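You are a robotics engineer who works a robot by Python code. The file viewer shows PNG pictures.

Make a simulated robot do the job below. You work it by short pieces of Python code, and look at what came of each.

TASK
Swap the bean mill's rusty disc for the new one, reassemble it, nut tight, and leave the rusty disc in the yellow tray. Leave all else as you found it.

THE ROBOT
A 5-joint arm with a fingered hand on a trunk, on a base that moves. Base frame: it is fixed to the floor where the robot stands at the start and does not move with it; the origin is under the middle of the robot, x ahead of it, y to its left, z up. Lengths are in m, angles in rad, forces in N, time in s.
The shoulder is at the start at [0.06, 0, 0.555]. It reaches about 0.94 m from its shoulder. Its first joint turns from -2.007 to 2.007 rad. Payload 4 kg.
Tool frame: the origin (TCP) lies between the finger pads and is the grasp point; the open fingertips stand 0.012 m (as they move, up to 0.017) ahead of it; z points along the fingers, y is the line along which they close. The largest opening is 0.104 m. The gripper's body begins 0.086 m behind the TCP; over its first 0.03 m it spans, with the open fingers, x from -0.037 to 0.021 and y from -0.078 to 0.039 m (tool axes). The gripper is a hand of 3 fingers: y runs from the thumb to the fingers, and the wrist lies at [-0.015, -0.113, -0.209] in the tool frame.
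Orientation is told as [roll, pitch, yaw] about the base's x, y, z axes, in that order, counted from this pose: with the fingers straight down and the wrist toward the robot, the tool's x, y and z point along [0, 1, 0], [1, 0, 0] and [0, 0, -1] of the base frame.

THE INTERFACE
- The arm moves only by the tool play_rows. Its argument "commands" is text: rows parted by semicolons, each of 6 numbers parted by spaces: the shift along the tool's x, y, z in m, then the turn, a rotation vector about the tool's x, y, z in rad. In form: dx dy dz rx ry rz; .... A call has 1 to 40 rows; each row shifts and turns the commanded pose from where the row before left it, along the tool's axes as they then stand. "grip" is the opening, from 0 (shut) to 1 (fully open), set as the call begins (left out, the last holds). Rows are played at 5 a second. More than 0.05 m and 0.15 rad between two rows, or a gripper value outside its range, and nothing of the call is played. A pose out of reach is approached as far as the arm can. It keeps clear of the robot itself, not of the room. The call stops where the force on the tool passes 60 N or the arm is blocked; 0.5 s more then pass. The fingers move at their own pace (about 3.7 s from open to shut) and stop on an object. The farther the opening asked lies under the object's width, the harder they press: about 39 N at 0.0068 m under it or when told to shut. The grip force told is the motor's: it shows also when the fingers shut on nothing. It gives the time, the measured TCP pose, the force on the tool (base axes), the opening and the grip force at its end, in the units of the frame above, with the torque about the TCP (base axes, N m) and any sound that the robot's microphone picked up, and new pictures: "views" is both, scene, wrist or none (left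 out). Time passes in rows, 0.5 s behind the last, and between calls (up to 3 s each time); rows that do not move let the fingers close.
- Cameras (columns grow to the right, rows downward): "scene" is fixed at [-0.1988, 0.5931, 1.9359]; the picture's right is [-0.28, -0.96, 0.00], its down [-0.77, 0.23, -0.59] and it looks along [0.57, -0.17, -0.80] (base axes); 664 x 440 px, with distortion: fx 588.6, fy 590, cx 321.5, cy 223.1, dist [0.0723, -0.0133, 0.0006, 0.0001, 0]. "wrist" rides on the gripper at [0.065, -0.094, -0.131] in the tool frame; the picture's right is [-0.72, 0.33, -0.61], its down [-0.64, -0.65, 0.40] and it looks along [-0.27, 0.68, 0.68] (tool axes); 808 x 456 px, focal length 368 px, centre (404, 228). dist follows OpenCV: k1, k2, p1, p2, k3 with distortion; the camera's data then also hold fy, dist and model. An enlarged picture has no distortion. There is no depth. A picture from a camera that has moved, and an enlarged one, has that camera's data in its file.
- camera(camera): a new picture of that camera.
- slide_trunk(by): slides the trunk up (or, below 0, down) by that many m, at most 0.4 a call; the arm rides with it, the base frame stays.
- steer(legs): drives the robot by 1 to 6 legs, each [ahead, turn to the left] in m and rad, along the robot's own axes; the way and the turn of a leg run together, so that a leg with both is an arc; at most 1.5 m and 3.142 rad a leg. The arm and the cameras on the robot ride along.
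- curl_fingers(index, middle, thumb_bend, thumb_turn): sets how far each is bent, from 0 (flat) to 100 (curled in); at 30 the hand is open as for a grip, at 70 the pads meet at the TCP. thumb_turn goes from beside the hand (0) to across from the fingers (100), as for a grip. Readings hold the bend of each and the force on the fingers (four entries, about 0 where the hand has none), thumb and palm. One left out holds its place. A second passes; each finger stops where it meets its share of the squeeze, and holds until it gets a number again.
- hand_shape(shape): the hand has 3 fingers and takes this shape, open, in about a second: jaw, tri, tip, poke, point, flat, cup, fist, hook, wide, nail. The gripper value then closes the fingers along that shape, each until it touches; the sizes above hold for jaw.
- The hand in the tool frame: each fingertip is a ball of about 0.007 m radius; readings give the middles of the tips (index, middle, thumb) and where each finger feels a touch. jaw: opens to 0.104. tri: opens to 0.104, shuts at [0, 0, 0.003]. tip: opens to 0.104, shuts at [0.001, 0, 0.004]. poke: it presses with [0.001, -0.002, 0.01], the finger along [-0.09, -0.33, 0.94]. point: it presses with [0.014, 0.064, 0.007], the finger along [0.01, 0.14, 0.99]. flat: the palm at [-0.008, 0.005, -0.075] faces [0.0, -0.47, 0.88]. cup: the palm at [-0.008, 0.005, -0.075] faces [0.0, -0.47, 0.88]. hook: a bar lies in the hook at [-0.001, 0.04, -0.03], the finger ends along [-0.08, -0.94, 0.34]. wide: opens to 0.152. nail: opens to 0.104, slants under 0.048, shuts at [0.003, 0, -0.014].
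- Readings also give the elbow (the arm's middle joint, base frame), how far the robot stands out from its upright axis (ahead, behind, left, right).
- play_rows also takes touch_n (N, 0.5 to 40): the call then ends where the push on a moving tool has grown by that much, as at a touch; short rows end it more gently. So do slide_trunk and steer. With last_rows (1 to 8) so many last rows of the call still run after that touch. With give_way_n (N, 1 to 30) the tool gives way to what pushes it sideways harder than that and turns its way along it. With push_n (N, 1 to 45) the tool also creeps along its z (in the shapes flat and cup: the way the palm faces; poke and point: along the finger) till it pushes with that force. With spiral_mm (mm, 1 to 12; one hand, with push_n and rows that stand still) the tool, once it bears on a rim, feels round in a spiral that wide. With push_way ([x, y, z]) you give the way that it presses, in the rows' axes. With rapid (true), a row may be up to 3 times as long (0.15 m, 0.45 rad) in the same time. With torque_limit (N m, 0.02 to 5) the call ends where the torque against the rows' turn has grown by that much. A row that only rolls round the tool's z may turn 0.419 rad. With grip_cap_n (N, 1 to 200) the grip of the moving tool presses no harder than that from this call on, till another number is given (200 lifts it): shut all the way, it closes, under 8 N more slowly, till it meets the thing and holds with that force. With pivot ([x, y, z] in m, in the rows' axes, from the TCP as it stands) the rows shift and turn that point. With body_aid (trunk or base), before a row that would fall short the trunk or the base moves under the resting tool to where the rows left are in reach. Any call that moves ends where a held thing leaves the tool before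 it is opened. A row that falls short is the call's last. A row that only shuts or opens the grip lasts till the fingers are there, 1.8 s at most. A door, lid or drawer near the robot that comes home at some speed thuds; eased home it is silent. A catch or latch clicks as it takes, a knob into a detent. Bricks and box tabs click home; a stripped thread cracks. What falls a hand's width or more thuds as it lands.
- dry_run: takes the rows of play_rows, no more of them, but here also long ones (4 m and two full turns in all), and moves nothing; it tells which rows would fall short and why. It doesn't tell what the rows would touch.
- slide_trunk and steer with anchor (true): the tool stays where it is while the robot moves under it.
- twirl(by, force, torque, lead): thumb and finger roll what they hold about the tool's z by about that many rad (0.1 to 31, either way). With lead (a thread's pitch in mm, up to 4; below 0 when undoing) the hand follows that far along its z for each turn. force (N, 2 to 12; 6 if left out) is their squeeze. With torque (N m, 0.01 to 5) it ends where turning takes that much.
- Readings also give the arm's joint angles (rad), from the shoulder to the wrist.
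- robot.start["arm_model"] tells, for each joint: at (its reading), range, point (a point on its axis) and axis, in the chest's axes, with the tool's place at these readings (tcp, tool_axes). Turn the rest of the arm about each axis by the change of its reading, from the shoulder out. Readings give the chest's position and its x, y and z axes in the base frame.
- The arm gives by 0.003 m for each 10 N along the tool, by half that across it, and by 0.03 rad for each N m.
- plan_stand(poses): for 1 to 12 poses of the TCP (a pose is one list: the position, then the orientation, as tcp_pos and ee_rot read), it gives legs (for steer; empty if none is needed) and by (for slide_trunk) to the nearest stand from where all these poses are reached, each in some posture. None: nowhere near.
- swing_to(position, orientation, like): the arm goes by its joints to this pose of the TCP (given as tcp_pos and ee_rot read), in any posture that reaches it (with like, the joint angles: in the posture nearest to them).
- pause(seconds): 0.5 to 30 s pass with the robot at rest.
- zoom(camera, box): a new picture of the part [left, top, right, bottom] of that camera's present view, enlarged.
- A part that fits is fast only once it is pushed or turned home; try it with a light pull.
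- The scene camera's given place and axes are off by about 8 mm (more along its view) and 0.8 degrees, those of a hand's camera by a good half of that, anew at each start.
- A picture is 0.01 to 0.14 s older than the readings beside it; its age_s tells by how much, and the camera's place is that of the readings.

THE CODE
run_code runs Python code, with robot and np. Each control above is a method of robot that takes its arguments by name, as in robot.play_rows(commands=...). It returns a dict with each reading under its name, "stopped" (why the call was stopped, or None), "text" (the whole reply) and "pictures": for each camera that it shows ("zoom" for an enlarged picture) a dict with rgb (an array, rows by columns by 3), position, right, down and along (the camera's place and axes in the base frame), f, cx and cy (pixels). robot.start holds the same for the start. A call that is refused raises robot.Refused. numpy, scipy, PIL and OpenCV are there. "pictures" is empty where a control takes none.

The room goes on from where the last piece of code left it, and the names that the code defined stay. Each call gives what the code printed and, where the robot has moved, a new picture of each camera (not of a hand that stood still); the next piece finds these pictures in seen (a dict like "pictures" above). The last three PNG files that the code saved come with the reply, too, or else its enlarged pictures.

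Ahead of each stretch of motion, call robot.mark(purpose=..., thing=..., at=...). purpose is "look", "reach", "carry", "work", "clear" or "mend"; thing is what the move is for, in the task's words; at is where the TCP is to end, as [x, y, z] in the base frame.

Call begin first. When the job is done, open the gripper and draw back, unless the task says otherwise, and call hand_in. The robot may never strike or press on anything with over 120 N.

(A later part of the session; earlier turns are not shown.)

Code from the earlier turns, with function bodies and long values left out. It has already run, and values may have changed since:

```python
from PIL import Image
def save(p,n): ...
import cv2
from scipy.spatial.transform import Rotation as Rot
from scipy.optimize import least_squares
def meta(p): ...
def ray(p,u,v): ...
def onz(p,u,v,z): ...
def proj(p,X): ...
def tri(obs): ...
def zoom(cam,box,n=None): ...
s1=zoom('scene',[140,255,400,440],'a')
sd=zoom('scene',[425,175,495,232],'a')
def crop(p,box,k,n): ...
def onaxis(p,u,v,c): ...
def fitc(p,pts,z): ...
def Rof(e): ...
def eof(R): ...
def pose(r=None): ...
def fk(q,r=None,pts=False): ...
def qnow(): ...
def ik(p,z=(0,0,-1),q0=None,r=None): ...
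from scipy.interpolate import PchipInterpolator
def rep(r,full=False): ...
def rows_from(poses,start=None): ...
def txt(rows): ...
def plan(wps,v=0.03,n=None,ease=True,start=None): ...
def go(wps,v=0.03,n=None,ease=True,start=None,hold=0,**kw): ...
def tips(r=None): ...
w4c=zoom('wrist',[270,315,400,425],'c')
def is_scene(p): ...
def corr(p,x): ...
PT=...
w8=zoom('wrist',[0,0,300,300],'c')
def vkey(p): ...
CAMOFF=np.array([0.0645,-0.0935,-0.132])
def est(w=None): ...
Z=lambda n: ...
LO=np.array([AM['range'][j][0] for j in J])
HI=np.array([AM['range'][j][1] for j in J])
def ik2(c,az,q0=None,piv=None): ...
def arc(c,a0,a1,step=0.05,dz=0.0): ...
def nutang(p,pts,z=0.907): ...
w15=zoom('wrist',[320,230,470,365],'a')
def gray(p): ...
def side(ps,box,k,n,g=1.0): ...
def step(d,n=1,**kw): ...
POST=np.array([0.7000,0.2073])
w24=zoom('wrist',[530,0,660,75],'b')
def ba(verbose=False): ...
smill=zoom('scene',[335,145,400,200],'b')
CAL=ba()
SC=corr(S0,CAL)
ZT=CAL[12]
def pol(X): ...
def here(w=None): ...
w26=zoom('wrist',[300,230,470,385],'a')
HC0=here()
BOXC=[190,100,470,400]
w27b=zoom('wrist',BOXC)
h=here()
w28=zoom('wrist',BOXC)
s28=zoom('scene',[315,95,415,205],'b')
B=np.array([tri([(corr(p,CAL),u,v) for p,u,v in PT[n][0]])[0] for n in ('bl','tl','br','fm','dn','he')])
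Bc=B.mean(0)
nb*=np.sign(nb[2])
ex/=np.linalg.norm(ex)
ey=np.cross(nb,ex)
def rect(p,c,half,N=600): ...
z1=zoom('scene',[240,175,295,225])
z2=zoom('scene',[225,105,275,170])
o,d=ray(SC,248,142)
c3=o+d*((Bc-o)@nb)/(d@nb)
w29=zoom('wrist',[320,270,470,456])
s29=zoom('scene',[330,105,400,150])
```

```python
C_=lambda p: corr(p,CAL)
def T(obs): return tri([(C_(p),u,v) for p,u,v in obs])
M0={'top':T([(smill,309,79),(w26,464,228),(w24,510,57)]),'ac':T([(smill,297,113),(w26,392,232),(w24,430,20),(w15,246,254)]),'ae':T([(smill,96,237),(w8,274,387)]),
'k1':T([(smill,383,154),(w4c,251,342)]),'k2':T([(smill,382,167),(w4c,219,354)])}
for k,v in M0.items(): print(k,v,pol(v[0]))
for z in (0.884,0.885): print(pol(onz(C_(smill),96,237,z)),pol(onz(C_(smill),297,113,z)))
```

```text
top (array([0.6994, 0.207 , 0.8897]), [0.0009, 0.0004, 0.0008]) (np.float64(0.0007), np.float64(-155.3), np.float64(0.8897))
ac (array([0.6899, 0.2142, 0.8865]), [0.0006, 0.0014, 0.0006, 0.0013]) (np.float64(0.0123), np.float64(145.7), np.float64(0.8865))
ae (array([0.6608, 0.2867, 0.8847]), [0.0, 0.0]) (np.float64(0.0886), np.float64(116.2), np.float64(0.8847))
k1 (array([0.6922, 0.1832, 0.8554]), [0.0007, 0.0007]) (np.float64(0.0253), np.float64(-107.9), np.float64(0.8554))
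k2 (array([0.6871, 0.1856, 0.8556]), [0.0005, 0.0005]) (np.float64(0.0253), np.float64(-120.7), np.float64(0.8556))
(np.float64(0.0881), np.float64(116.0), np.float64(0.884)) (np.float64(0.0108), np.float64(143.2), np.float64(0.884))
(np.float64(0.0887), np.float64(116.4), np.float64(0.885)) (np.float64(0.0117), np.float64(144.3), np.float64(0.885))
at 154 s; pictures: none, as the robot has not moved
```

```python
from scipy.spatial import ConvexHull
O0=np.r_[POST,0.8885];Rc0=Rot.from_euler('z',111.7,degrees=True).as_matrix()
MP={'top':np.zeros(3),'ac':Rc0.T@(onz(C_(smill),297,113,0.8847)-O0),'ae':Rc0.T@(M0['ae'][0]-O0),'k1':Rc0.T@(M0['k1'][0]-O0),'k2':Rc0.T@(M0['k2'][0]-O0),'bo':Rc0.T@(onz(C_(smill),493,228,0.84)-O0),'bot':np.array([0,0,-0.043])}
print(MP)
def pnp(obs,t0,R0_):
    def f(x): 
        R=Rot.from_rotvec(x[3:]).as_matrix()@R0_;o=[]
        for k,p,u,v in obs:
            c=C_(p);X=t0+x[:3]+R@MP[k];o.append((proj(c,X)-[u,v])*((X-c['position'])@c['along'])/c['f']*1000)
        return np.concatenate(o)
    s=least_squares(f,np.zeros(6),x_scale=0.01);print('res mm',np.round(s.fun,1));return t0+s.x[:3],Rot.from_rotvec(s.x[3:]).as_matrix()@R0_
obs=[('top',s29,355.5,152),('top',w29,431,84),('ac',s29,340,195),('ac',w29,366.5,89),('ae',s28,223,183),('ae',w28,226,143),('k1',s29,456,252.5),('k2',s29,454.5,269.5),('bo',s28,443,183),('bot',s29,356,277)]
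t,Rk=pnp(obs,O0+[0,0,0.112],Rc0);print(t,Rot.from_matrix(Rk).as_euler('xyz',degrees=True),Rk[:,2])
h=here();tk=h[1].T@(t-h[0]);RK=h[1].T@Rk;print(tk,RK)
def cyl(r,a,z): return [r*np.cos(np.radians(a)),r*np.sin(np.radians(a)),z]
HP=[];HN=[]
for a in np.linspace(125,235,7):
    z=-0.050-0.028*(a-125)/110
    for r in (0.0155,0.061): HP.append(cyl(r,a,z));HN.append('b%d_%d'%(a,r*1000))
for a in range(0,360,30):
    HP+= [cyl(.011,a,0),cyl(.011,a,-.043),np.add(cyl(.011,a,0.028),[.078,0,0]),np.add(cyl(.011,a,-0.001),[.078,0,0])];HN+=['st','sb','kt','kb']
HP+=[[.088,.007,-.008],[.088,-.007,-.008]];HN+=['e+','e-'];HP=np.array(HP)
print('low inner',(proj(C_(s29),t+Rk@HP[12])-[100,40])*2,(proj(C_(s29),t+Rk@HP[0])-[100,40])*2)
H=ConvexHull(HP)
for com in ([0.0,0,-0.032],[0.012,0,-0.025],[0.025,0,-0.016]):
    print(com)
    for sx,eq in zip(H.simplices,H.equations):
        n=eq[:3];d=-(n@com+eq[3]);X=com+n*d;b=np.linalg.lstsq(np.vstack([HP[sx].T,np.ones(3)]),np.r_[X,1],rcond=None)[0]
        if b.min()>-0.08 and n[2]<0.2: print('  ',[HN[i] for i in sx],'up',-n,'h',round(d,4),b)
```

```text
{'top': array([0., 0., 0.]), 'ac': array([ 0.0097,  0.0061, -0.0038]), 'ae': array([ 0.0883,  0.007 , -0.0038]), 'k1': array([-0.0195,  0.0161, -0.0331]), 'k2': array([-0.0154,  0.02  , -0.0329]), 'bo': array([-0.0354,  0.0498, -0.0485]), 'bot': array([ 0.   ,  0.   , -0.043])}
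res mm [ 0.  -0.2 -0.   0.2 -0.2  0.  -0.1  0.2 -0.   0.1  0.1 -0.1  0.5 -0.2  0.1 -0.4  0.1  0.1 -0.7  0.4]
[0.7009 0.2073 1.0001] [  0.887    2.8655 108.7892] [-0.0014  0.0523  0.9986]
[ 0.0001  0.0016 -0.01  ] [[ 0.9981 -0.0365  0.0489]
 [-0.0371 -0.9992  0.0121]
 [ 0.0484 -0.0139 -0.9987]]
low inner [495.5734 583.821 ] [626.6303 543.9265]
[0.0, 0, -0.032]
   ['e+', 'b125_61', 'b235_15'] up [-0.4323 -0.5118  0.7424] h 0.0238 [0.2811 0.3087 0.4102]
   ['e-', 'b235_15', 'b235_61'] up [-0.5546  0.3883  0.736 ] h 0.0339 [0.3012 0.6407 0.0581]
   ['kb', 'kt', 'b125_61'] up [-0.323  -0.9464  0.    ] h 0.036 [ 0.4374 -0.044   0.6066]
[0.012, 0, -0.025]
   ['e+', 'b125_61', 'b235_15'] up [-0.4323 -0.5118  0.7424] h 0.0238 [0.3954 0.2729 0.3318]
   ['e-', 'b235_15', 'b235_61'] up [-0.5546  0.3883  0.736 ] h 0.0324 [0.417  0.5229 0.0601]
   ['kb', 'kt', 'b125_61'] up [-0.323  -0.9464  0.    ] h 0.0321 [0.44   0.0441 0.5159]
   ['kb', 'e+', 'b125_61'] up [-0.3594 -0.9274  0.1037] h 0.032 [0.199  0.2839 0.517 ]
   ['kt', 'kb', 'b235_61'] up [-0.323   0.9464 -0.    ] h 0.0321 [ 0.5422 -0.0581  0.5159]
[0.025, 0, -0.016]
   ['e+', 'b125_61', 'b235_15'] up [-0.4323 -0.5118  0.7424] h 0.0249 [0.5256 0.2406 0.2338]
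   ['e-', 'b235_15', 'b235_61'] up [-0.5546  0.3883  0.736 ] h 0.0318 [0.5517 0.3737 0.0746]
   ['kb', 'kt', 'b125_61'] up [-0.323  -0.9464  0.    ] h 0.0279 [0.394  0.1884 0.4176]
   ['kt', 'kb', 'b235_61'] up [-0.323   0.9464 -0.    ] h 0.0279 [ 0.5916 -0.0093  0.4176]
at 154 s; pictures: none, as the robot has not moved
```

```python
upk=np.array([-0.4323,-0.5118,0.7424]);upt=RK@upk
def ik3(p,upt,q0=None):
    def f(q):
        P,R=fk(q);return np.r_[P-p,0.3*(R[2,:]-upt)]
    s=least_squares(f,qnow() if q0 is None else q0,bounds=(LO,HI));return s.x,fk(s.x)[1],np.linalg.norm(s.fun)
HT=HP@RK.T+tk
for xy in ((0.54,0.29),(0.55,0.30)):
    q,R,e=ik3(np.r_[xy,0.80],upt);zmin=(HT@R.T)[:,2].min();p=np.r_[xy,ZT-zmin]
    print(q,e,eof(R),R[:,2],p,'\n knob',p+R@(tk+RK@[.078,0,.015]),'blade',p+R@HT[1],p+R@HT[7],p+R@HT[13],'cam',p+R@CAMOFF,'joints',fk(q,pts=True)[2:])
```

```text
[-0.5417  0.349   2.3201 -0.8141 -0.4029] 2.9625190184273317e-06 [-0.4625 -0.5662  0.9221] [ 0.6455  0.113  -0.7553] [0.54   0.29   0.8011] 
 knob [0.481  0.3444 0.787 ] blade [0.5622 0.2336 0.762 ] [0.6108 0.251  0.7884] [0.6306 0.3055 0.7923] cam [0.3704 0.2594 0.8264] joints [array([0.189 , 0.0787, 1.2016]), array([0.3557, 0.179 , 0.9029]), array([0.4133, 0.2137, 0.8832])]
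[-0.5477  0.3745  2.2745 -0.7941 -0.4029] 2.9625148059192453e-06 [-0.4625 -0.5662  0.9281] [ 0.6449  0.1169 -0.7553] [0.55   0.3    0.8011] 
 knob [0.4907 0.354  0.787 ] blade [0.5725 0.2437 0.762 ] [0.621  0.2615 0.7884] [0.6405 0.316  0.7923] cam [0.3806 0.2684 0.8264] joints [array([0.1951, 0.0836, 1.1976]), array([0.3664, 0.188 , 0.9029]), array([0.4238, 0.2229, 0.8832])]
at 154 s; pictures: none, as the robot has not moved
```

```python
UPT0=np.array([0,0,-1.])
def plan3(wps,n,start):
    p,R=start;W=np.array([np.r_[p,R[2,:]]]+[np.r_[a,b] for a,b in wps])
    s=np.r_[0,np.cumsum(np.linalg.norm(np.diff(W,axis=0)*[1,1,1,.3,.3,.3],axis=1)+1e-9)];f=PchipInterpolator(s,W)
    t=np.arange(1,n+1)/n;t=0.3*t+0.7*(3*t*t-2*t**3);q=qnow();P=[]
    for x in f(t*s[-1]):
        q,Q,e=ik3(x[:3],x[3:]/np.linalg.norm(x[3:]),q);assert e<1e-3;P.append((x[:3],Q))
    return P
def clear_mill(P,pts):
    m=1
    for p,R in P:
        X=p+pts@R.T;r=np.linalg.norm(X[:,:2]-POST,axis=1)
        m=min(m,np.hypot(np.maximum(r-0.10,0),np.maximum(X[:,2]-0.875,0)).min(),np.hypot(np.maximum(r-0.03,0),np.maximum(X[:,2]-0.903,0)).min())
    return m
def run(P,start,**kw):
    rows=rows_from(P,start);print('max row',max(np.linalg.norm(r[:3]) for r in rows),max(np.linalg.norm(r[3:]) for r in rows))
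    r=rep(robot.play_rows(commands=txt(rows),**kw));h=here();print('  here',h[0],'err mm',(h[0]-P[-1][0])*1000,'rot',Rot.from_matrix(h[1]@P[-1][1].T).as_rotvec());return r
CP=np.array([0.505,0.29])
h=here();P=plan3([([0.60,0.25,0.985],0.6*UPT0+0.4*upt),([0.515,0.286,0.91],upt),([*CP,0.815],upt)],20,h);print(clear_mill(P,HT))
robot.mark(purpose='carry',thing='crank',at=[*CP,0.801])
run(P,h)
uv=proj(SC,[*CP,0.79]);BOXK=[uv[0]-50,uv[1]-45,uv[0]+50,uv[1]+35];s30=zoom('scene',BOXK,'b');w30=zoom('wrist',BOXC);side([w28,w30],(170,0,640,456),1,'a',0.8)
```

```text
0.01972271388998159
max row 0.020781999485135042 0.10471356525206046
clock: 159.0 | tcp_pos: [0.5078, 0.2918, 0.8165] | ee_rot: [-0.455, -0.567, 0.95] | wrist_force: [0.5, -0.2, -1.2] | torque: [-0.04, -0.02, 0.01] | gripper_width: 0.0139 | grasp_force: 17.9 | bend: [66.0, 66.0, 64.0, 100.0] | finger forces: [7.6, 9.3, 0.0, 0.0, 16.2, 0.1] | fingertips: [[0.0084, 0.0114, 0.0036], [-0.0105, 0.0131, 0.0046], [-0.0007, -0.0155, 0.0036]] | touch: [[0.0052, 0.0095, 0.0024], [-0.0067, 0.0101, 0.0047], [0.0004, -0.0096, 0.0025]] | joint angles: [-0.576, 0.246, 0.0, 2.405, 0.0, -0.796, -0.396] | joints allow a turn about the tool's z of: [0.0, 0.0] | chest position: [-0.0004, 0.0009, 0.8954] | STOP: None
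  here [0.5073 0.2917 0.8162] err mm [2.2715 1.6869 1.1505] rot [ 0.0057  0.0036 -0.0019]
at 159 s; pictures: scene, wrist, b.png, a.png
```

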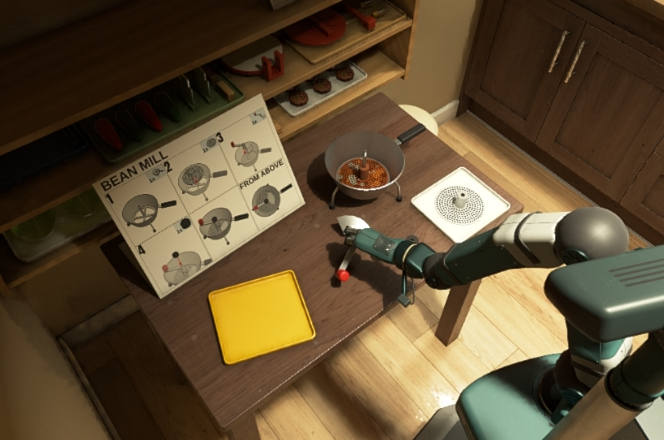

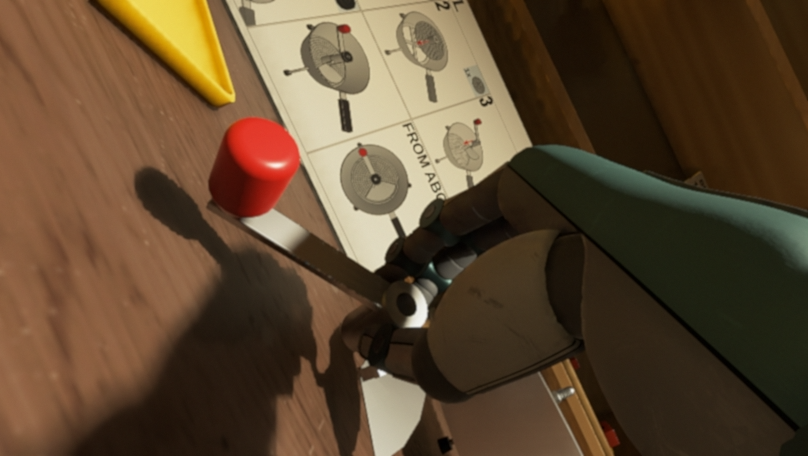

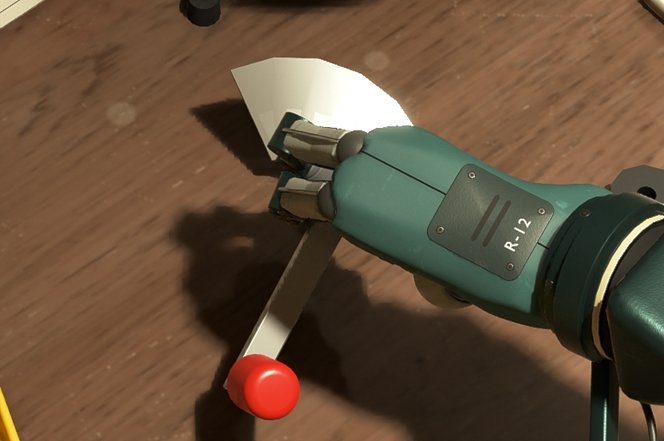

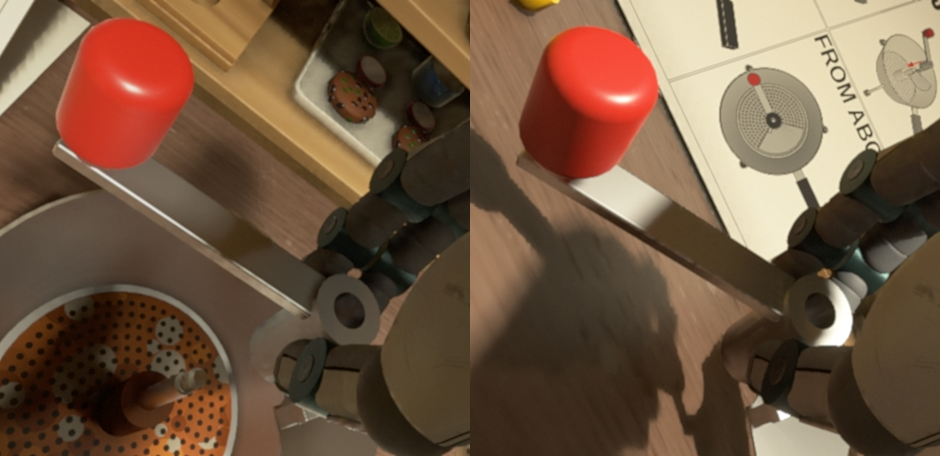

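```python
step([0,0,-0.02],n=10,touch_n=3.0)
HK=here();print(HK[0],eof(HK[1]))
s31=zoom('scene',BOXK,'b');w31=zoom('wrist',BOXC);side([w30,w31],(170,0,640,456),1,'a',0.8)
```

```text
clock: 161.5 | tcp_pos: [0.5075, 0.2899, 0.7991] | ee_rot: [-0.455, -0.567, 0.95] | wrist_force: [0.7, -0.8, -0.4] | torque: [-0.02, 0.0, 0.01] | gripper_width: 0.0139 | grasp_force: 17.6 | bend: [66.0, 66.0, 64.0, 100.0] | finger forces: [8.7, 8.7, 0.0, 0.0, 16.6, 0.0] | fingertips: [[0.0083, 0.0132, 0.0038], [-0.0105, 0.0131, 0.0046], [0.0011, -0.014, 0.0031]] | touch: [[0.0062, 0.0099, 0.0034], [-0.0072, 0.0099, 0.0048], [0.002, -0.0086, 0.0031]] | joint angles: [-0.576, 0.295, 0.0, 2.409, 0.0, -0.846, -0.396] | joints allow a turn about the tool's z of: [0.0, 0.0] | chest position: [-0.0004, 0.0009, 0.8953] | stopped in row 10: the force on the tool changed by as much as was asked; the commanded pose now lies on the row's line, as far along as the tool got | STOP: stopped in row 10: the force on the tool changed by as much as was asked; the commanded pose now lies on the row's line, as far along as the tool got
[0.5069 0.2908 0.7991] [-0.4547 -0.5667  0.9501]
at 162 s; pictures: scene, wrist, b.png, a.png
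```

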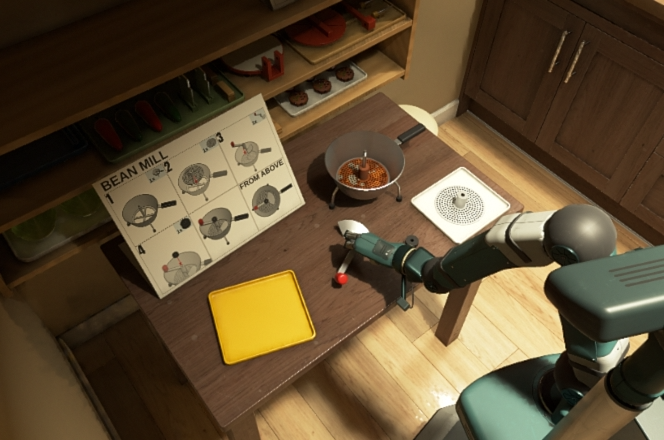

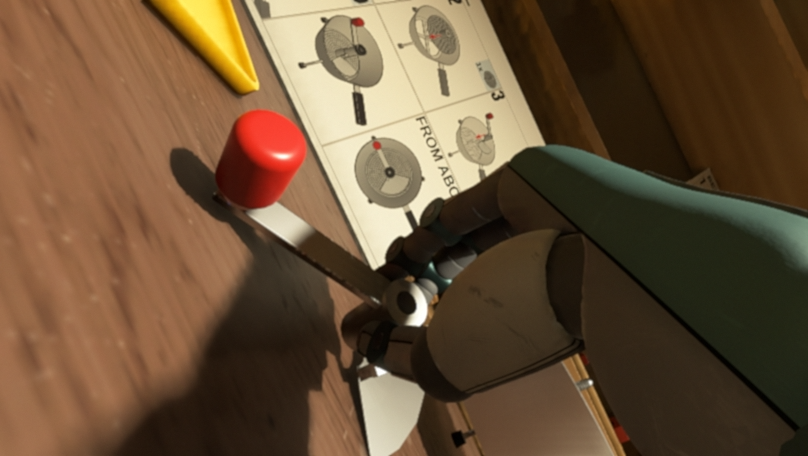

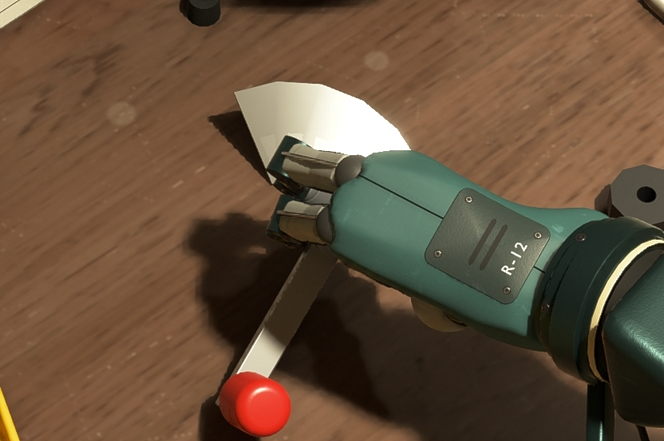

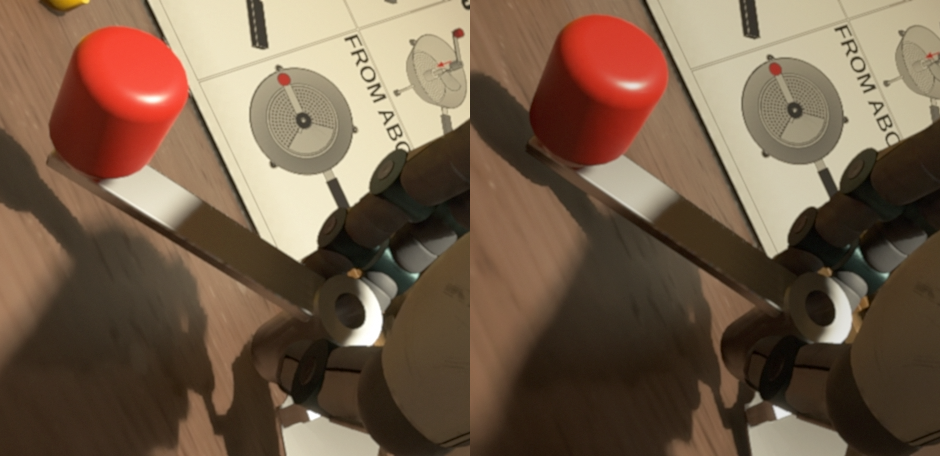

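```python
robot.mark(purpose='clear',thing='crank',at=list(map(float,HK[0])))
rep(robot.play_rows(commands=Z(2),grip=0.36))
HK=here();print(HK[0],eof(HK[1]));QK=qnow()
s32=zoom('scene',BOXK,'b');w32=zoom('wrist',BOXC);side([w31,w32],(170,0,640,456),1,'a',0.8)
smill2=zoom('scene',[335,145,400,200],'c')
```

```text
clock: 162.9 | tcp_pos: [0.5074, 0.2899, 0.7995] | ee_rot: [-0.455, -0.567, 0.95] | wrist_force: [-0.7, 0.6, 0.4] | mean force: [0.01, 0.31, -0.15] | torque: [-0.01, -0.01, -0.01] | gripper_width: 0.0373 | grasp_force: 0.1 | bend: [55.0, 56.0, 55.0, 100.0] | finger forces: [0.0, 0.0, 0.0, 0.0, 0.1, 0.0] | fingertips: [[0.0084, 0.0257, 0.0043], [-0.0092, 0.026, 0.0037], [0.0001, -0.027, 0.0027]] | joint angles: [-0.576, 0.295, 0.0, 2.409, 0.0, -0.846, -0.394] | joints allow a turn about the tool's z of: [0.0, 0.0] | chest position: [-0.0005, 0.0008, 0.8954] | STOP: None
[0.5068 0.2908 0.7993] [-0.4538 -0.5673  0.9493]
at 163 s; pictures: scene, wrist, b.png, a.png, c.png
```

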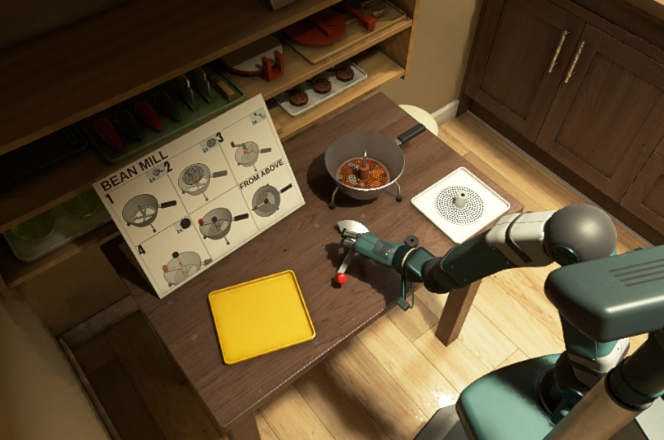

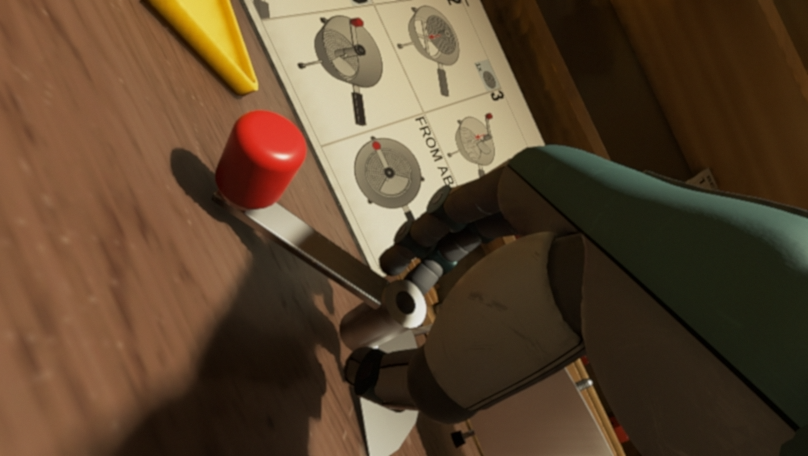

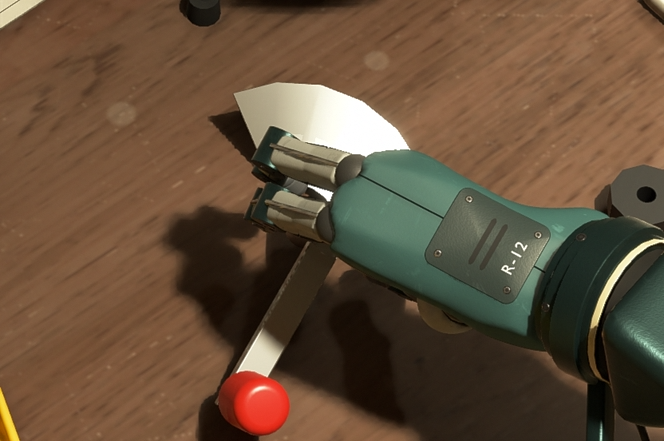

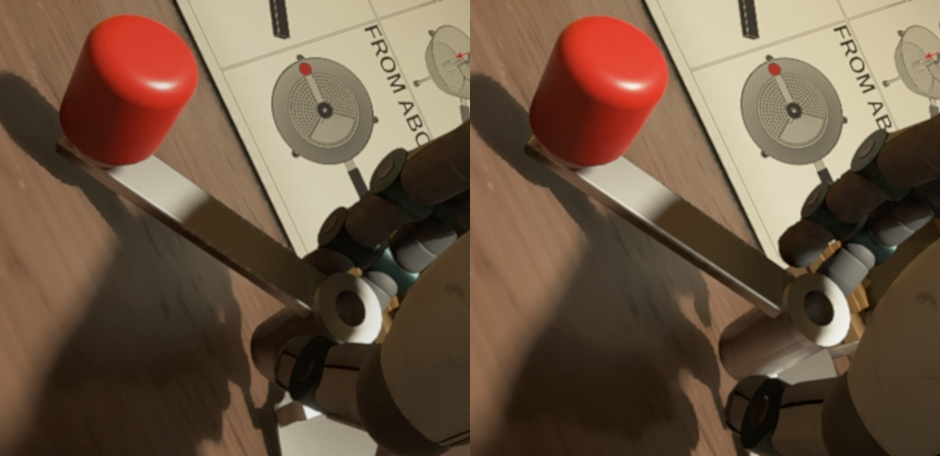

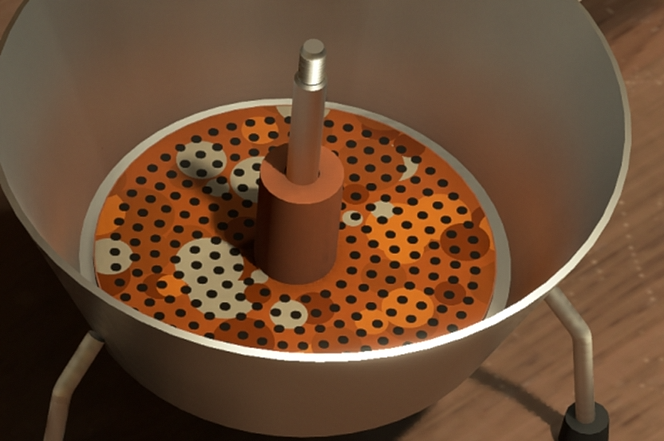

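```python
h=HK;zt=h[1][:,2];uk=h[1][2,:].copy()
P=plan3([(h[0]-0.02*zt,uk),(h[0]-0.04*zt,uk),([0.52,0.275,0.91],0.7*uk+0.3*UPT0),([0.63,0.23,0.95],0.15*uk+0.85*UPT0),([*POST,0.925],UPT0)],22,h)
print(robot.dry_run(commands=txt(rows_from(P,h)))['text'])
robot.mark(purpose='reach',thing='rusty disc',at=[*POST,0.840])
run(P,h)
s33=zoom('scene',BOXK,'c')
go([[*POST,0.865]],v=0.015,start=here(),grip=0.40)
go([[*POST,0.840]],n=6,ease=False,start=here(),touch_n=4)
h=here();print(h[0],eof(h[1]))
BOXD=[300,230,470,385]
w34=zoom('wrist',BOXD,'a'); s34=zoom('scene',[330,125,400,195],'b')
```

```text
every row is in reach
fingertips at the last pose, as now bent (base frame): [[0.721, 0.224, 0.922], [0.726, 0.206, 0.922], [0.673, 0.2, 0.923]]
max row 0.01979551845303892 0.08028083782647444
clock: 167.7 | tcp_pos: [0.6982, 0.2075, 0.9254] | ee_rot: [0.003, 0.0, 0.287] | wrist_force: [0.2, 0.1, -0.2] | torque: [0.01, 0.0, -0.03] | gripper_width: 0.0374 | grasp_force: 0.1 | bend: [55.0, 56.0, 55.0, 100.0] | finger forces: [0.1, 0.0, 0.0, 0.0, 0.1, 0.0] | fingertips: [[0.0084, 0.0257, 0.0043], [-0.0077, 0.0251, 0.0035], [0.0001, -0.027, 0.0027]] | joint angles: [-0.291, 0.525, 0.0, 1.246, 0.0, 0.724, 0.005] | joints allow a turn about the tool's z of: [0.0, 0.0] | chest position: [-0.0004, 0.0008, 0.8954] | STOP: None
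  here [0.6979 0.2078 0.9258] err mm [-2.147   0.4568  0.7809] rot [ 0.0027 -0.0005 -0.0022]
clock: 169.2 | tcp_pos: [0.6994, 0.2059, 0.8653] | ee_rot: [0.001, -0.001, 0.287] | wrist_force: [-0.4, 0.3, 0.3] | torque: [-0.01, -0.02, 0.0] | gripper_width: 0.0406 | grasp_force: 0.1 | bend: [54.0, 54.0, 54.0, 100.0] | finger forces: [0.0, 0.0, 0.0, 0.0, 0.0, 0.0] | fingertips: [[0.0082, 0.0281, 0.0039], [-0.0071, 0.0287, 0.004], [0.0002, -0.0278, 0.0032]] | joint angles: [-0.29, 0.564, 0.0, 1.358, 0.0, 0.572, 0.002] | joints allow a turn about the tool's z of: [0.0, 0.0] | chest position: [-0.0004, 0.0008, 0.8954] | STOP: None
  err mm [-0.6 -1.4  0.3] rot [ 0.0012 -0.0007 -0.0026]
clock: 170.9 | tcp_pos: [0.7029, 0.2078, 0.8402] | ee_rot: [0.001, -0.001, 0.287] | wrist_force: [0.2, 0.1, 0.0] | torque: [-0.01, 0.04, 0.0] | gripper_width: 0.0406 | grasp_force: 0.1 | bend: [54.0, 54.0, 54.0, 100.0] | finger forces: [0.0, 0.0, 0.0, 0.0, 0.1, 0.1] | fingertips: [[0.0082, 0.0281, 0.0039], [-0.0071, 0.0287, 0.004], [0.0002, -0.0278, 0.0032]] | joint angles: [-0.29, 0.59, 0.0, 1.389, 0.0, 0.513, 0.002] | joints allow a turn about the tool's z of: [0.0, 0.0] | chest position: [-0.0005, 0.0008, 0.8954] | STOP: None
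  err mm [2.9 0.5 0.2] rot [ 0.0012 -0.0007 -0.0025]
[0.7015 0.2079 0.8403] [ 0.0012 -0.0027  0.2874]
at 171 s; pictures: scene, wrist, c.png, a.png, b.png
```

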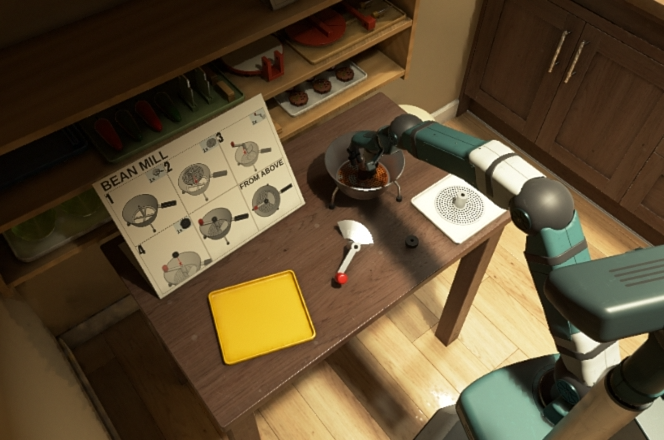

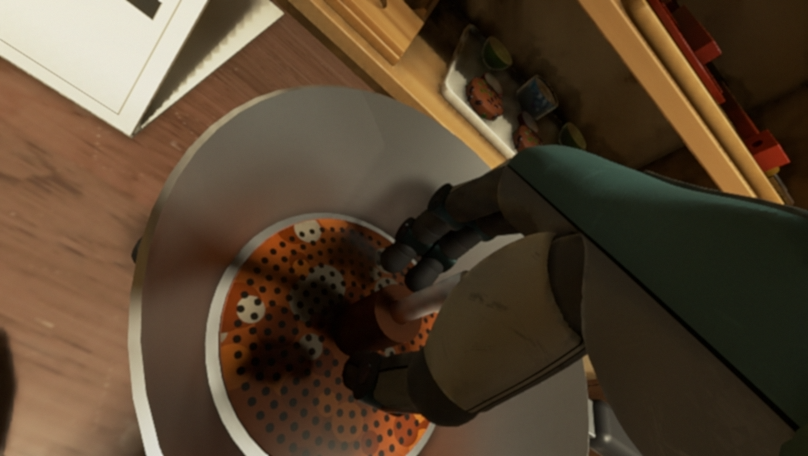

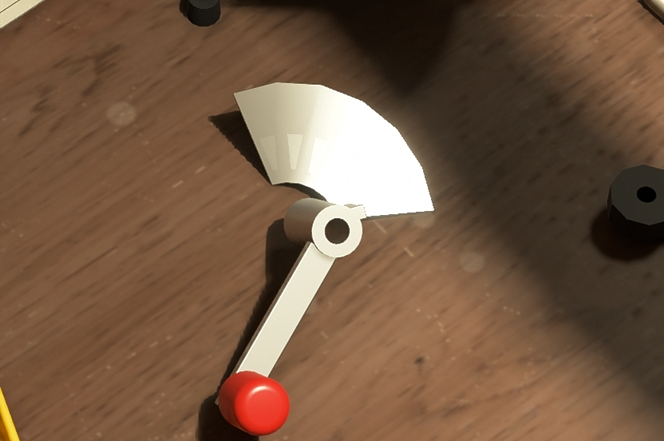

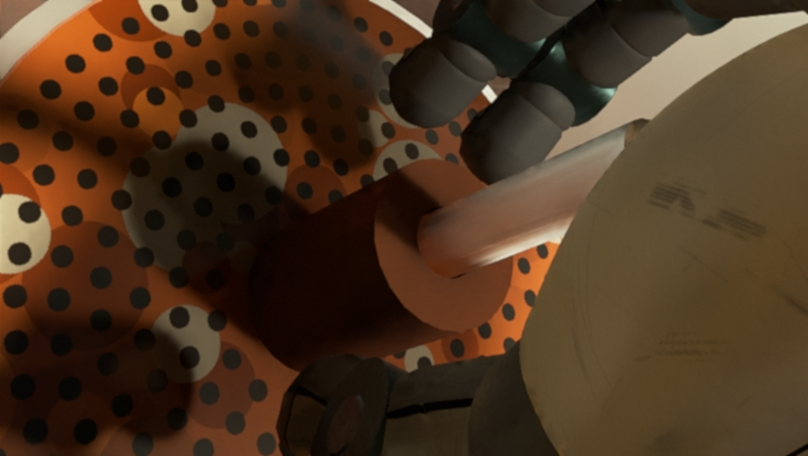

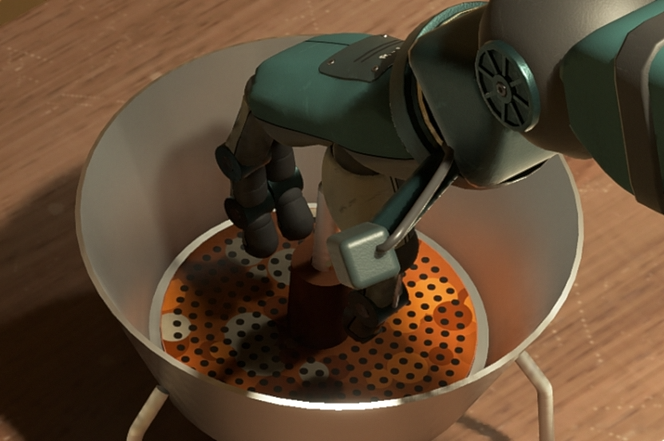

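```python
rep(robot.play_rows(commands=Z(5),grip=0.0,grip_cap_n=18))
HD0=here();print(HD0[0],eof(HD0[1]))
w35=zoom('wrist',BOXD);s35=zoom('scene',[330,125,400,195])
robot.mark(purpose='carry',thing='rusty disc',at=[0.70,0.207,0.955])
step([0,0,0.115],n=16,touch_n=6)
h=here();print(h[0],eof(h[1]))
w36=zoom('wrist',BOXD); s36=zoom('scene',[315,95,415,205],'b');side([w35,w36],(0,0,640,456),1,'a',0.7)
```

```text
clock: 173.1 | tcp_pos: [0.703, 0.2079, 0.8402] | ee_rot: [0.001, -0.001, 0.287] | wrist_force: [0.7, -0.7, -0.5] | mean force: [0.09, 0.11, -0.23] | torque: [0.02, 0.03, 0.0] | gripper_width: 0.0167 | grasp_force: 12.5 | bend: [65.0, 65.0, 61.0, 100.0] | finger forces: [6.0, 5.4, 0.1, 0.0, 10.8, 0.1] | fingertips: [[0.0099, 0.0129, 0.0047], [-0.0087, 0.0139, 0.003], [-0.0005, -0.019, 0.0029]] | touch: [[0.0065, 0.0085, 0.0041], [-0.0052, 0.0102, 0.0028], [0.0005, -0.0141, 0.0032]] | joint angles: [-0.29, 0.59, 0.0, 1.389, 0.0, 0.513, 0.002] | joints allow a turn about the tool's z of: [0.0, 0.0] | chest position: [-0.0004, 0.0008, 0.8954] | STOP: None
[0.7016 0.2079 0.8403] [ 0.0012 -0.0027  0.2873]
clock: 178.2 | tcp_pos: [0.7021, 0.2094, 0.9565] | ee_rot: [0.003, -0.001, 0.287] | wrist_force: [0.5, -0.2, -0.3] | torque: [0.0, 0.0, 0.03] | gripper_width: 0.0152 | grasp_force: 18.0 | bend: [66.0, 65.0, 62.0, 100.0] | finger forces: [7.8, 8.1, 0.0, 0.1, 16.0, 0.0] | fingertips: [[0.0089, 0.0109, 0.004], [-0.0098, 0.0142, 0.0046], [-0.0009, -0.0179, 0.0019]] | touch: [[0.0077, 0.0083, 0.0045], [-0.0072, 0.0094, 0.0038], [-0.0005, -0.0131, 0.0029]] | joint angles: [-0.293, 0.529, 0.0, 1.157, 0.0, 0.808, 0.005] | joints allow a turn about the tool's z of: [0.0, 0.0] | chest position: [-0.0004, 0.0009, 0.8954] | STOP: None
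[0.701  0.2097 0.9558] [ 0.0025 -0.0018  0.2884]
at 178 s; pictures: scene, wrist, b.png, a.png
```

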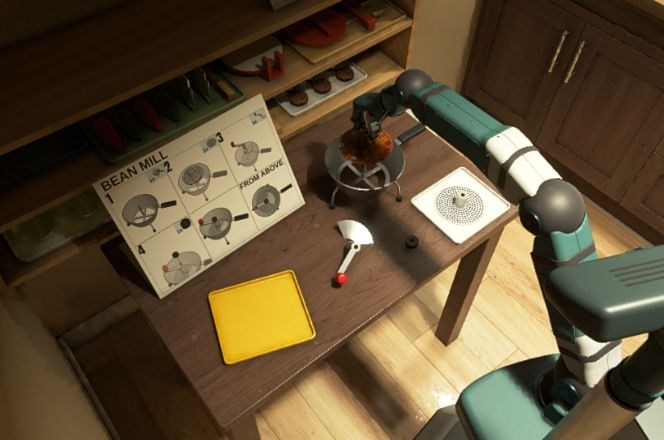

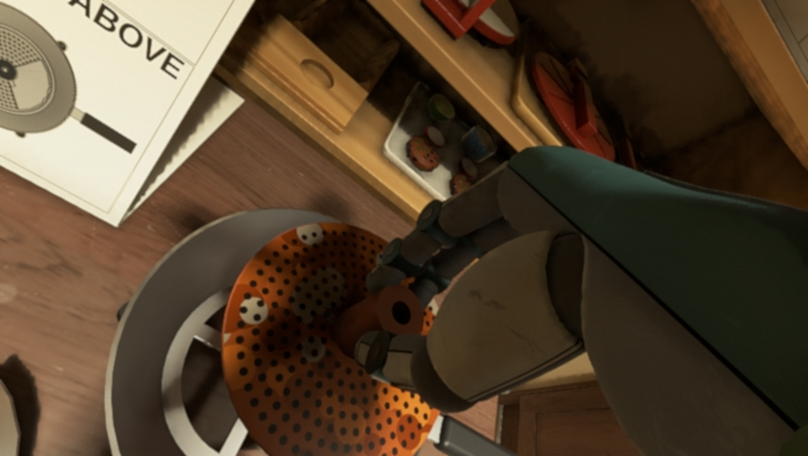

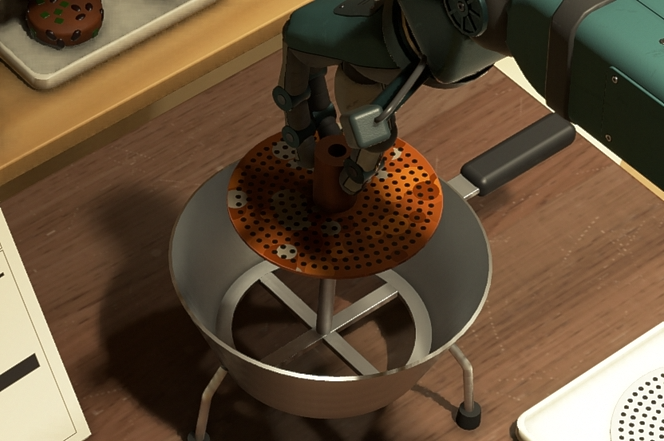

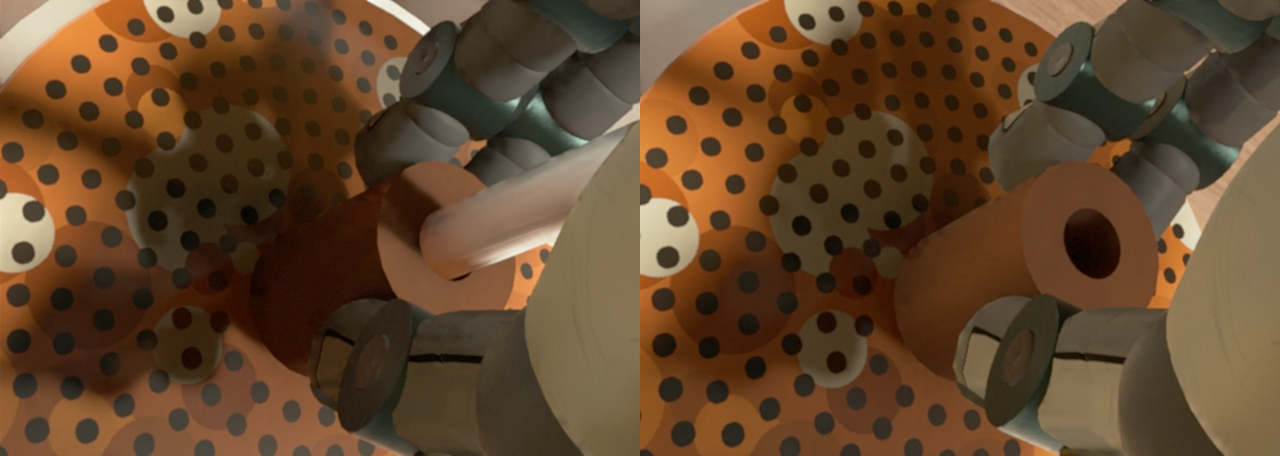

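```python
YC=np.mean([onz(C_(s1),u,v,0.773) for u,v in [(184,92),(385,38),(440,199),(225,262)]],0);print(YC)
tg=YC[:2]+0.0015*np.array([0.56,0.83])
robot.mark(purpose='carry',thing='rusty disc',at=[*map(float,tg),0.799])
go([[0.57,0.35,0.945],[0.44,0.515,0.88],[*tg,0.812]],v=0.03,start=here())
step([0,0,-0.02],n=10,touch_n=2.5)
h=here();print(h[0],eof(h[1]))
w37=zoom('wrist',BOXD); s37=zoom('scene',[195,255,330,375],'b');side([w36,w37],(0,0,640,456),1,'a',0.7)
smill3=zoom('scene',[335,145,400,200],'c')
```

```text
[0.4134 0.5398 0.773 ]
clock: 183.2 | tcp_pos: [0.4149, 0.5381, 0.8073] | ee_rot: [-0.007, 0.01, 0.971] | wrist_force: [0.4, -0.1, -1.7] | torque: [-0.05, 0.01, -0.01] | gripper_width: 0.0152 | grasp_force: 18.1 | bend: [66.0, 65.0, 61.0, 100.0] | finger forces: [10.6, 9.5, 0.1, 0.0, 16.7, 0.0] | fingertips: [[0.0092, 0.0124, 0.0033], [-0.0077, 0.0142, 0.0042], [-0.0006, -0.0184, 0.003]] | touch: [[0.0072, 0.0075, 0.0048], [-0.0058, 0.01, 0.0042], [0.0012, -0.0143, 0.0031]] | joint angles: [-0.963, 0.545, 0.0, 1.557, 0.0, 0.405, -0.009] | joints allow a turn about the tool's z of: [0.0, 0.0] | chest position: [-0.0005, 0.001, 0.8954] | STOP: None
  err mm [ 0.6903 -2.9778 -4.7   ] rot [-0.0122 -0.0001  0.0043]
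clock: 185.0 | tcp_pos: [0.4145, 0.5388, 0.8005] | ee_rot: [-0.005, 0.008, 0.971] | wrist_force: [-0.2, 0.0, -1.1] | torque: [0.02, -0.03, 0.02] | gripper_width: 0.0153 | grasp_force: 18.1 | bend: [66.0, 65.0, 61.0, 100.0] | finger forces: [11.0, 9.9, 0.0, 0.0, 17.3, 0.1] | fingertips: [[0.0092, 0.0124, 0.0033], [-0.0077, 0.0142, 0.0042], [-0.0006, -0.0184, 0.003]] | touch: [[0.0071, 0.0079, 0.0044], [-0.006, 0.0092, 0.0042], [0.0007, -0.0143, 0.0022]] | joint angles: [-0.965, 0.555, 0.0, 1.562, 0.0, 0.386, -0.007] | joints allow a turn about the tool's z of: [0.0, 0.0] | chest position: [-0.0005, 0.0009, 0.8954] | stopped in row 6: the force on the tool changed by as much as was asked; the commanded pose now lies on the row's line, as far along as the tool got | STOP: stopped in row 6: the force on the tool changed by as much as was asked; the commanded pose now lies on the row's line, as far along as the tool got
[0.4145 0.5389 0.8004] [-0.0053  0.0073  0.9703]
at 185 s; pictures: scene, wrist, b.png, a.png, c.png
```

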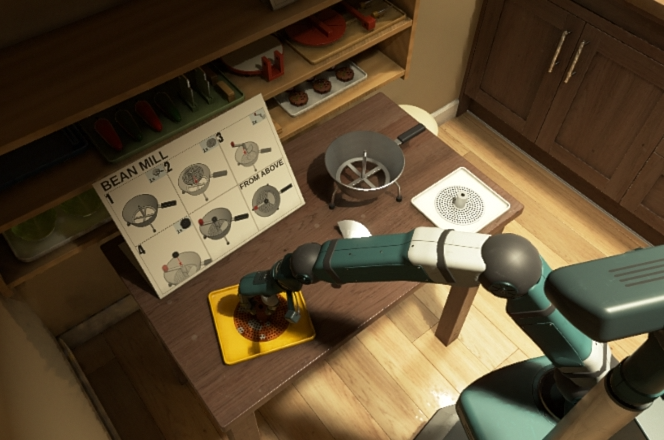

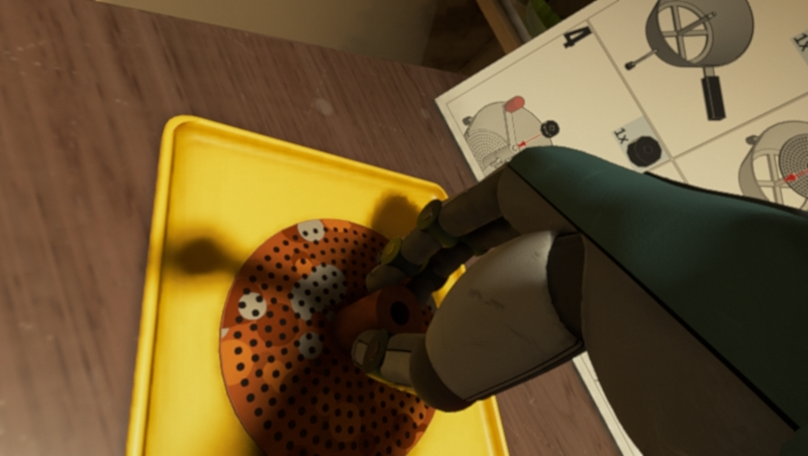

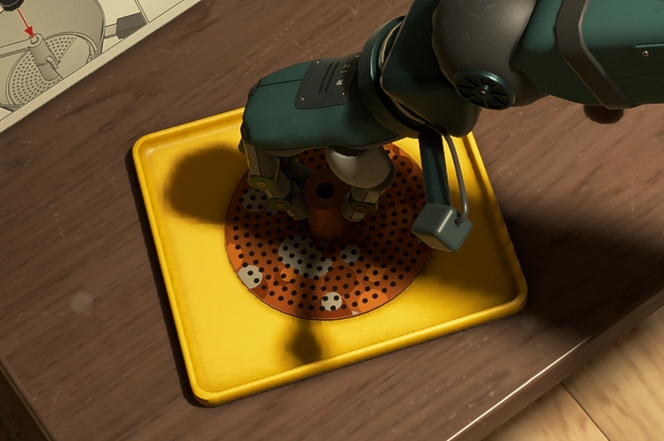

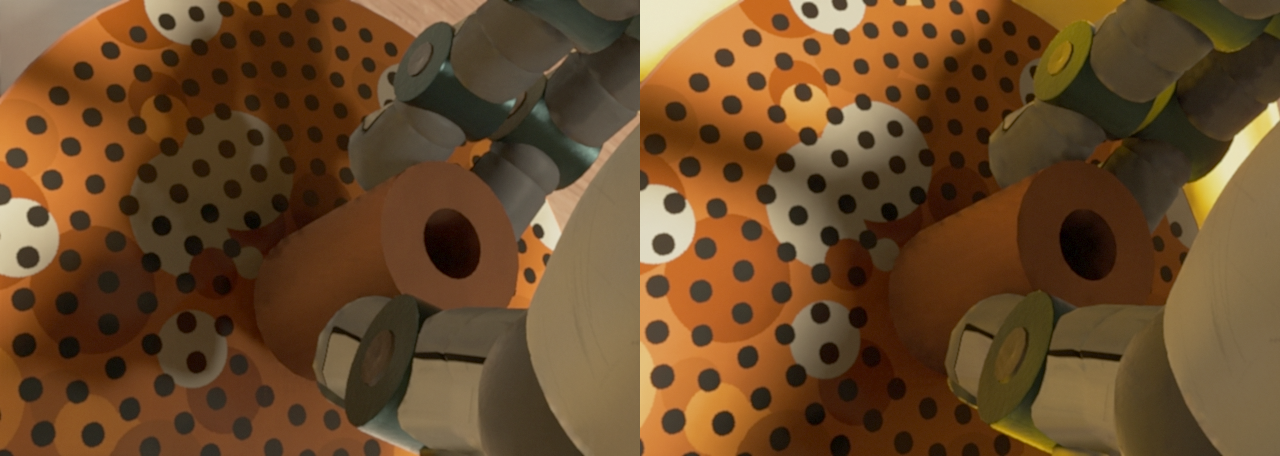

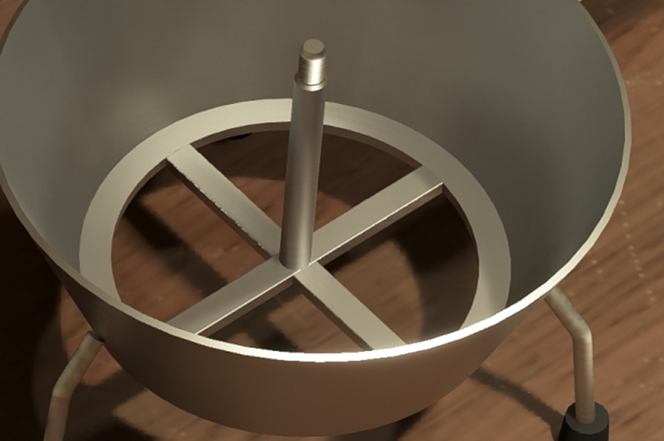

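```python
dc=fitc(C_(sd),[(136,210),(305,79),(528,250),(355,383),(190,322),(460,137)],0.768);print(dc,onaxis(C_(sd),353,153,np.r_[dc[0],0]))
ND=onz(C_(sd),353,153,0.8055);print(ND,T([(s37,325,190),(w37,448,244)]))
robot.mark(purpose='clear',thing='rusty disc',at=[0.4145,0.539,0.84])
rep(robot.play_rows(commands=Z(1),grip=0.44))
robot.mark(purpose='reach',thing='new disc',at=[float(ND[0]),float(ND[1]),0.80])
go([[0.416,0.535,0.835],[0.47,0.40,0.895],[0.55,0.13,0.895],[ND[0],ND[1],0.835]],v=0.038,start=here())
h=here();print(h[0],eof(h[1]))
w38=zoom('wrist',[270,240,440,395],'a'); s38=zoom('scene',[420,160,500,235],'b');s38y=zoom('scene',[195,255,330,375],'c');print(proj(C_(w38),ND))
```

```text
(array([ 0.5756, -0.0094]), np.float64(0.0628), array([-0.0002,  0.0006,  0.0008, -0.0003,  0.0002, -0.0011])) (array([ 0.5755, -0.0094,  0.8066]), np.float64(0.000318258638028026))
[ 0.5763 -0.01    0.8055] (array([0.4143, 0.5374, 0.8073]), [0.0002, 0.0002])
clock: 186.1 | tcp_pos: [0.4145, 0.539, 0.8003] | ee_rot: [-0.005, 0.01, 0.971] | wrist_force: [0.2, -0.4, 0.8] | mean force: [0.04, 0.14, -0.15] | torque: [-0.04, -0.01, -0.02] | gripper_width: 0.0455 | grasp_force: 0.1 | bend: [52.0, 52.0, 54.0, 100.0] | finger forces: [0.0, 0.1, 0.1, 0.1, 0.0, 0.1] | fingertips: [[0.0092, 0.0303, 0.0037], [-0.0093, 0.0299, 0.0042], [0.0, -0.0312, 0.0024]] | joint angles: [-0.965, 0.557, 0.0, 1.56, 0.0, 0.387, -0.007] | joints allow a turn about the tool's z of: [0.0, 0.0] | chest position: [-0.0005, 0.0009, 0.8954] | STOP: None
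clock: 191.3 | tcp_pos: [0.5744, -0.0124, 0.8358] | ee_rot: [0.001, 0.002, -0.051] | wrist_force: [-0.3, 0.0, -0.1] | torque: [0.01, -0.01, -0.03] | gripper_width: 0.0459 | grasp_force: 0.1 | bend: [52.0, 52.0, 53.0, 100.0] | finger forces: [0.0, 0.0, 0.0, 0.0, 0.0, 0.0] | fingertips: [[0.0092, 0.0303, 0.0037], [-0.0093, 0.0299, 0.0042], [0.0, -0.0312, 0.0024]] | joint angles: [0.051, 0.166, 0.0, 2.037, 0.0, 0.293, 0.003] | joints allow a turn about the tool's z of: [0.0, 0.0] | chest position: [-0.0005, 0.0008, 0.8954] | STOP: None
  err mm [-1.894  -2.3658  0.8   ] rot [ 0.0011  0.0019 -0.0006]
[ 0.575  -0.0108  0.8343] [ 0.0009  0.0008 -0.0527]
[413.6995 255.0801]
at 191 s; pictures: scene, wrist, a.png, b.png, c.png
```

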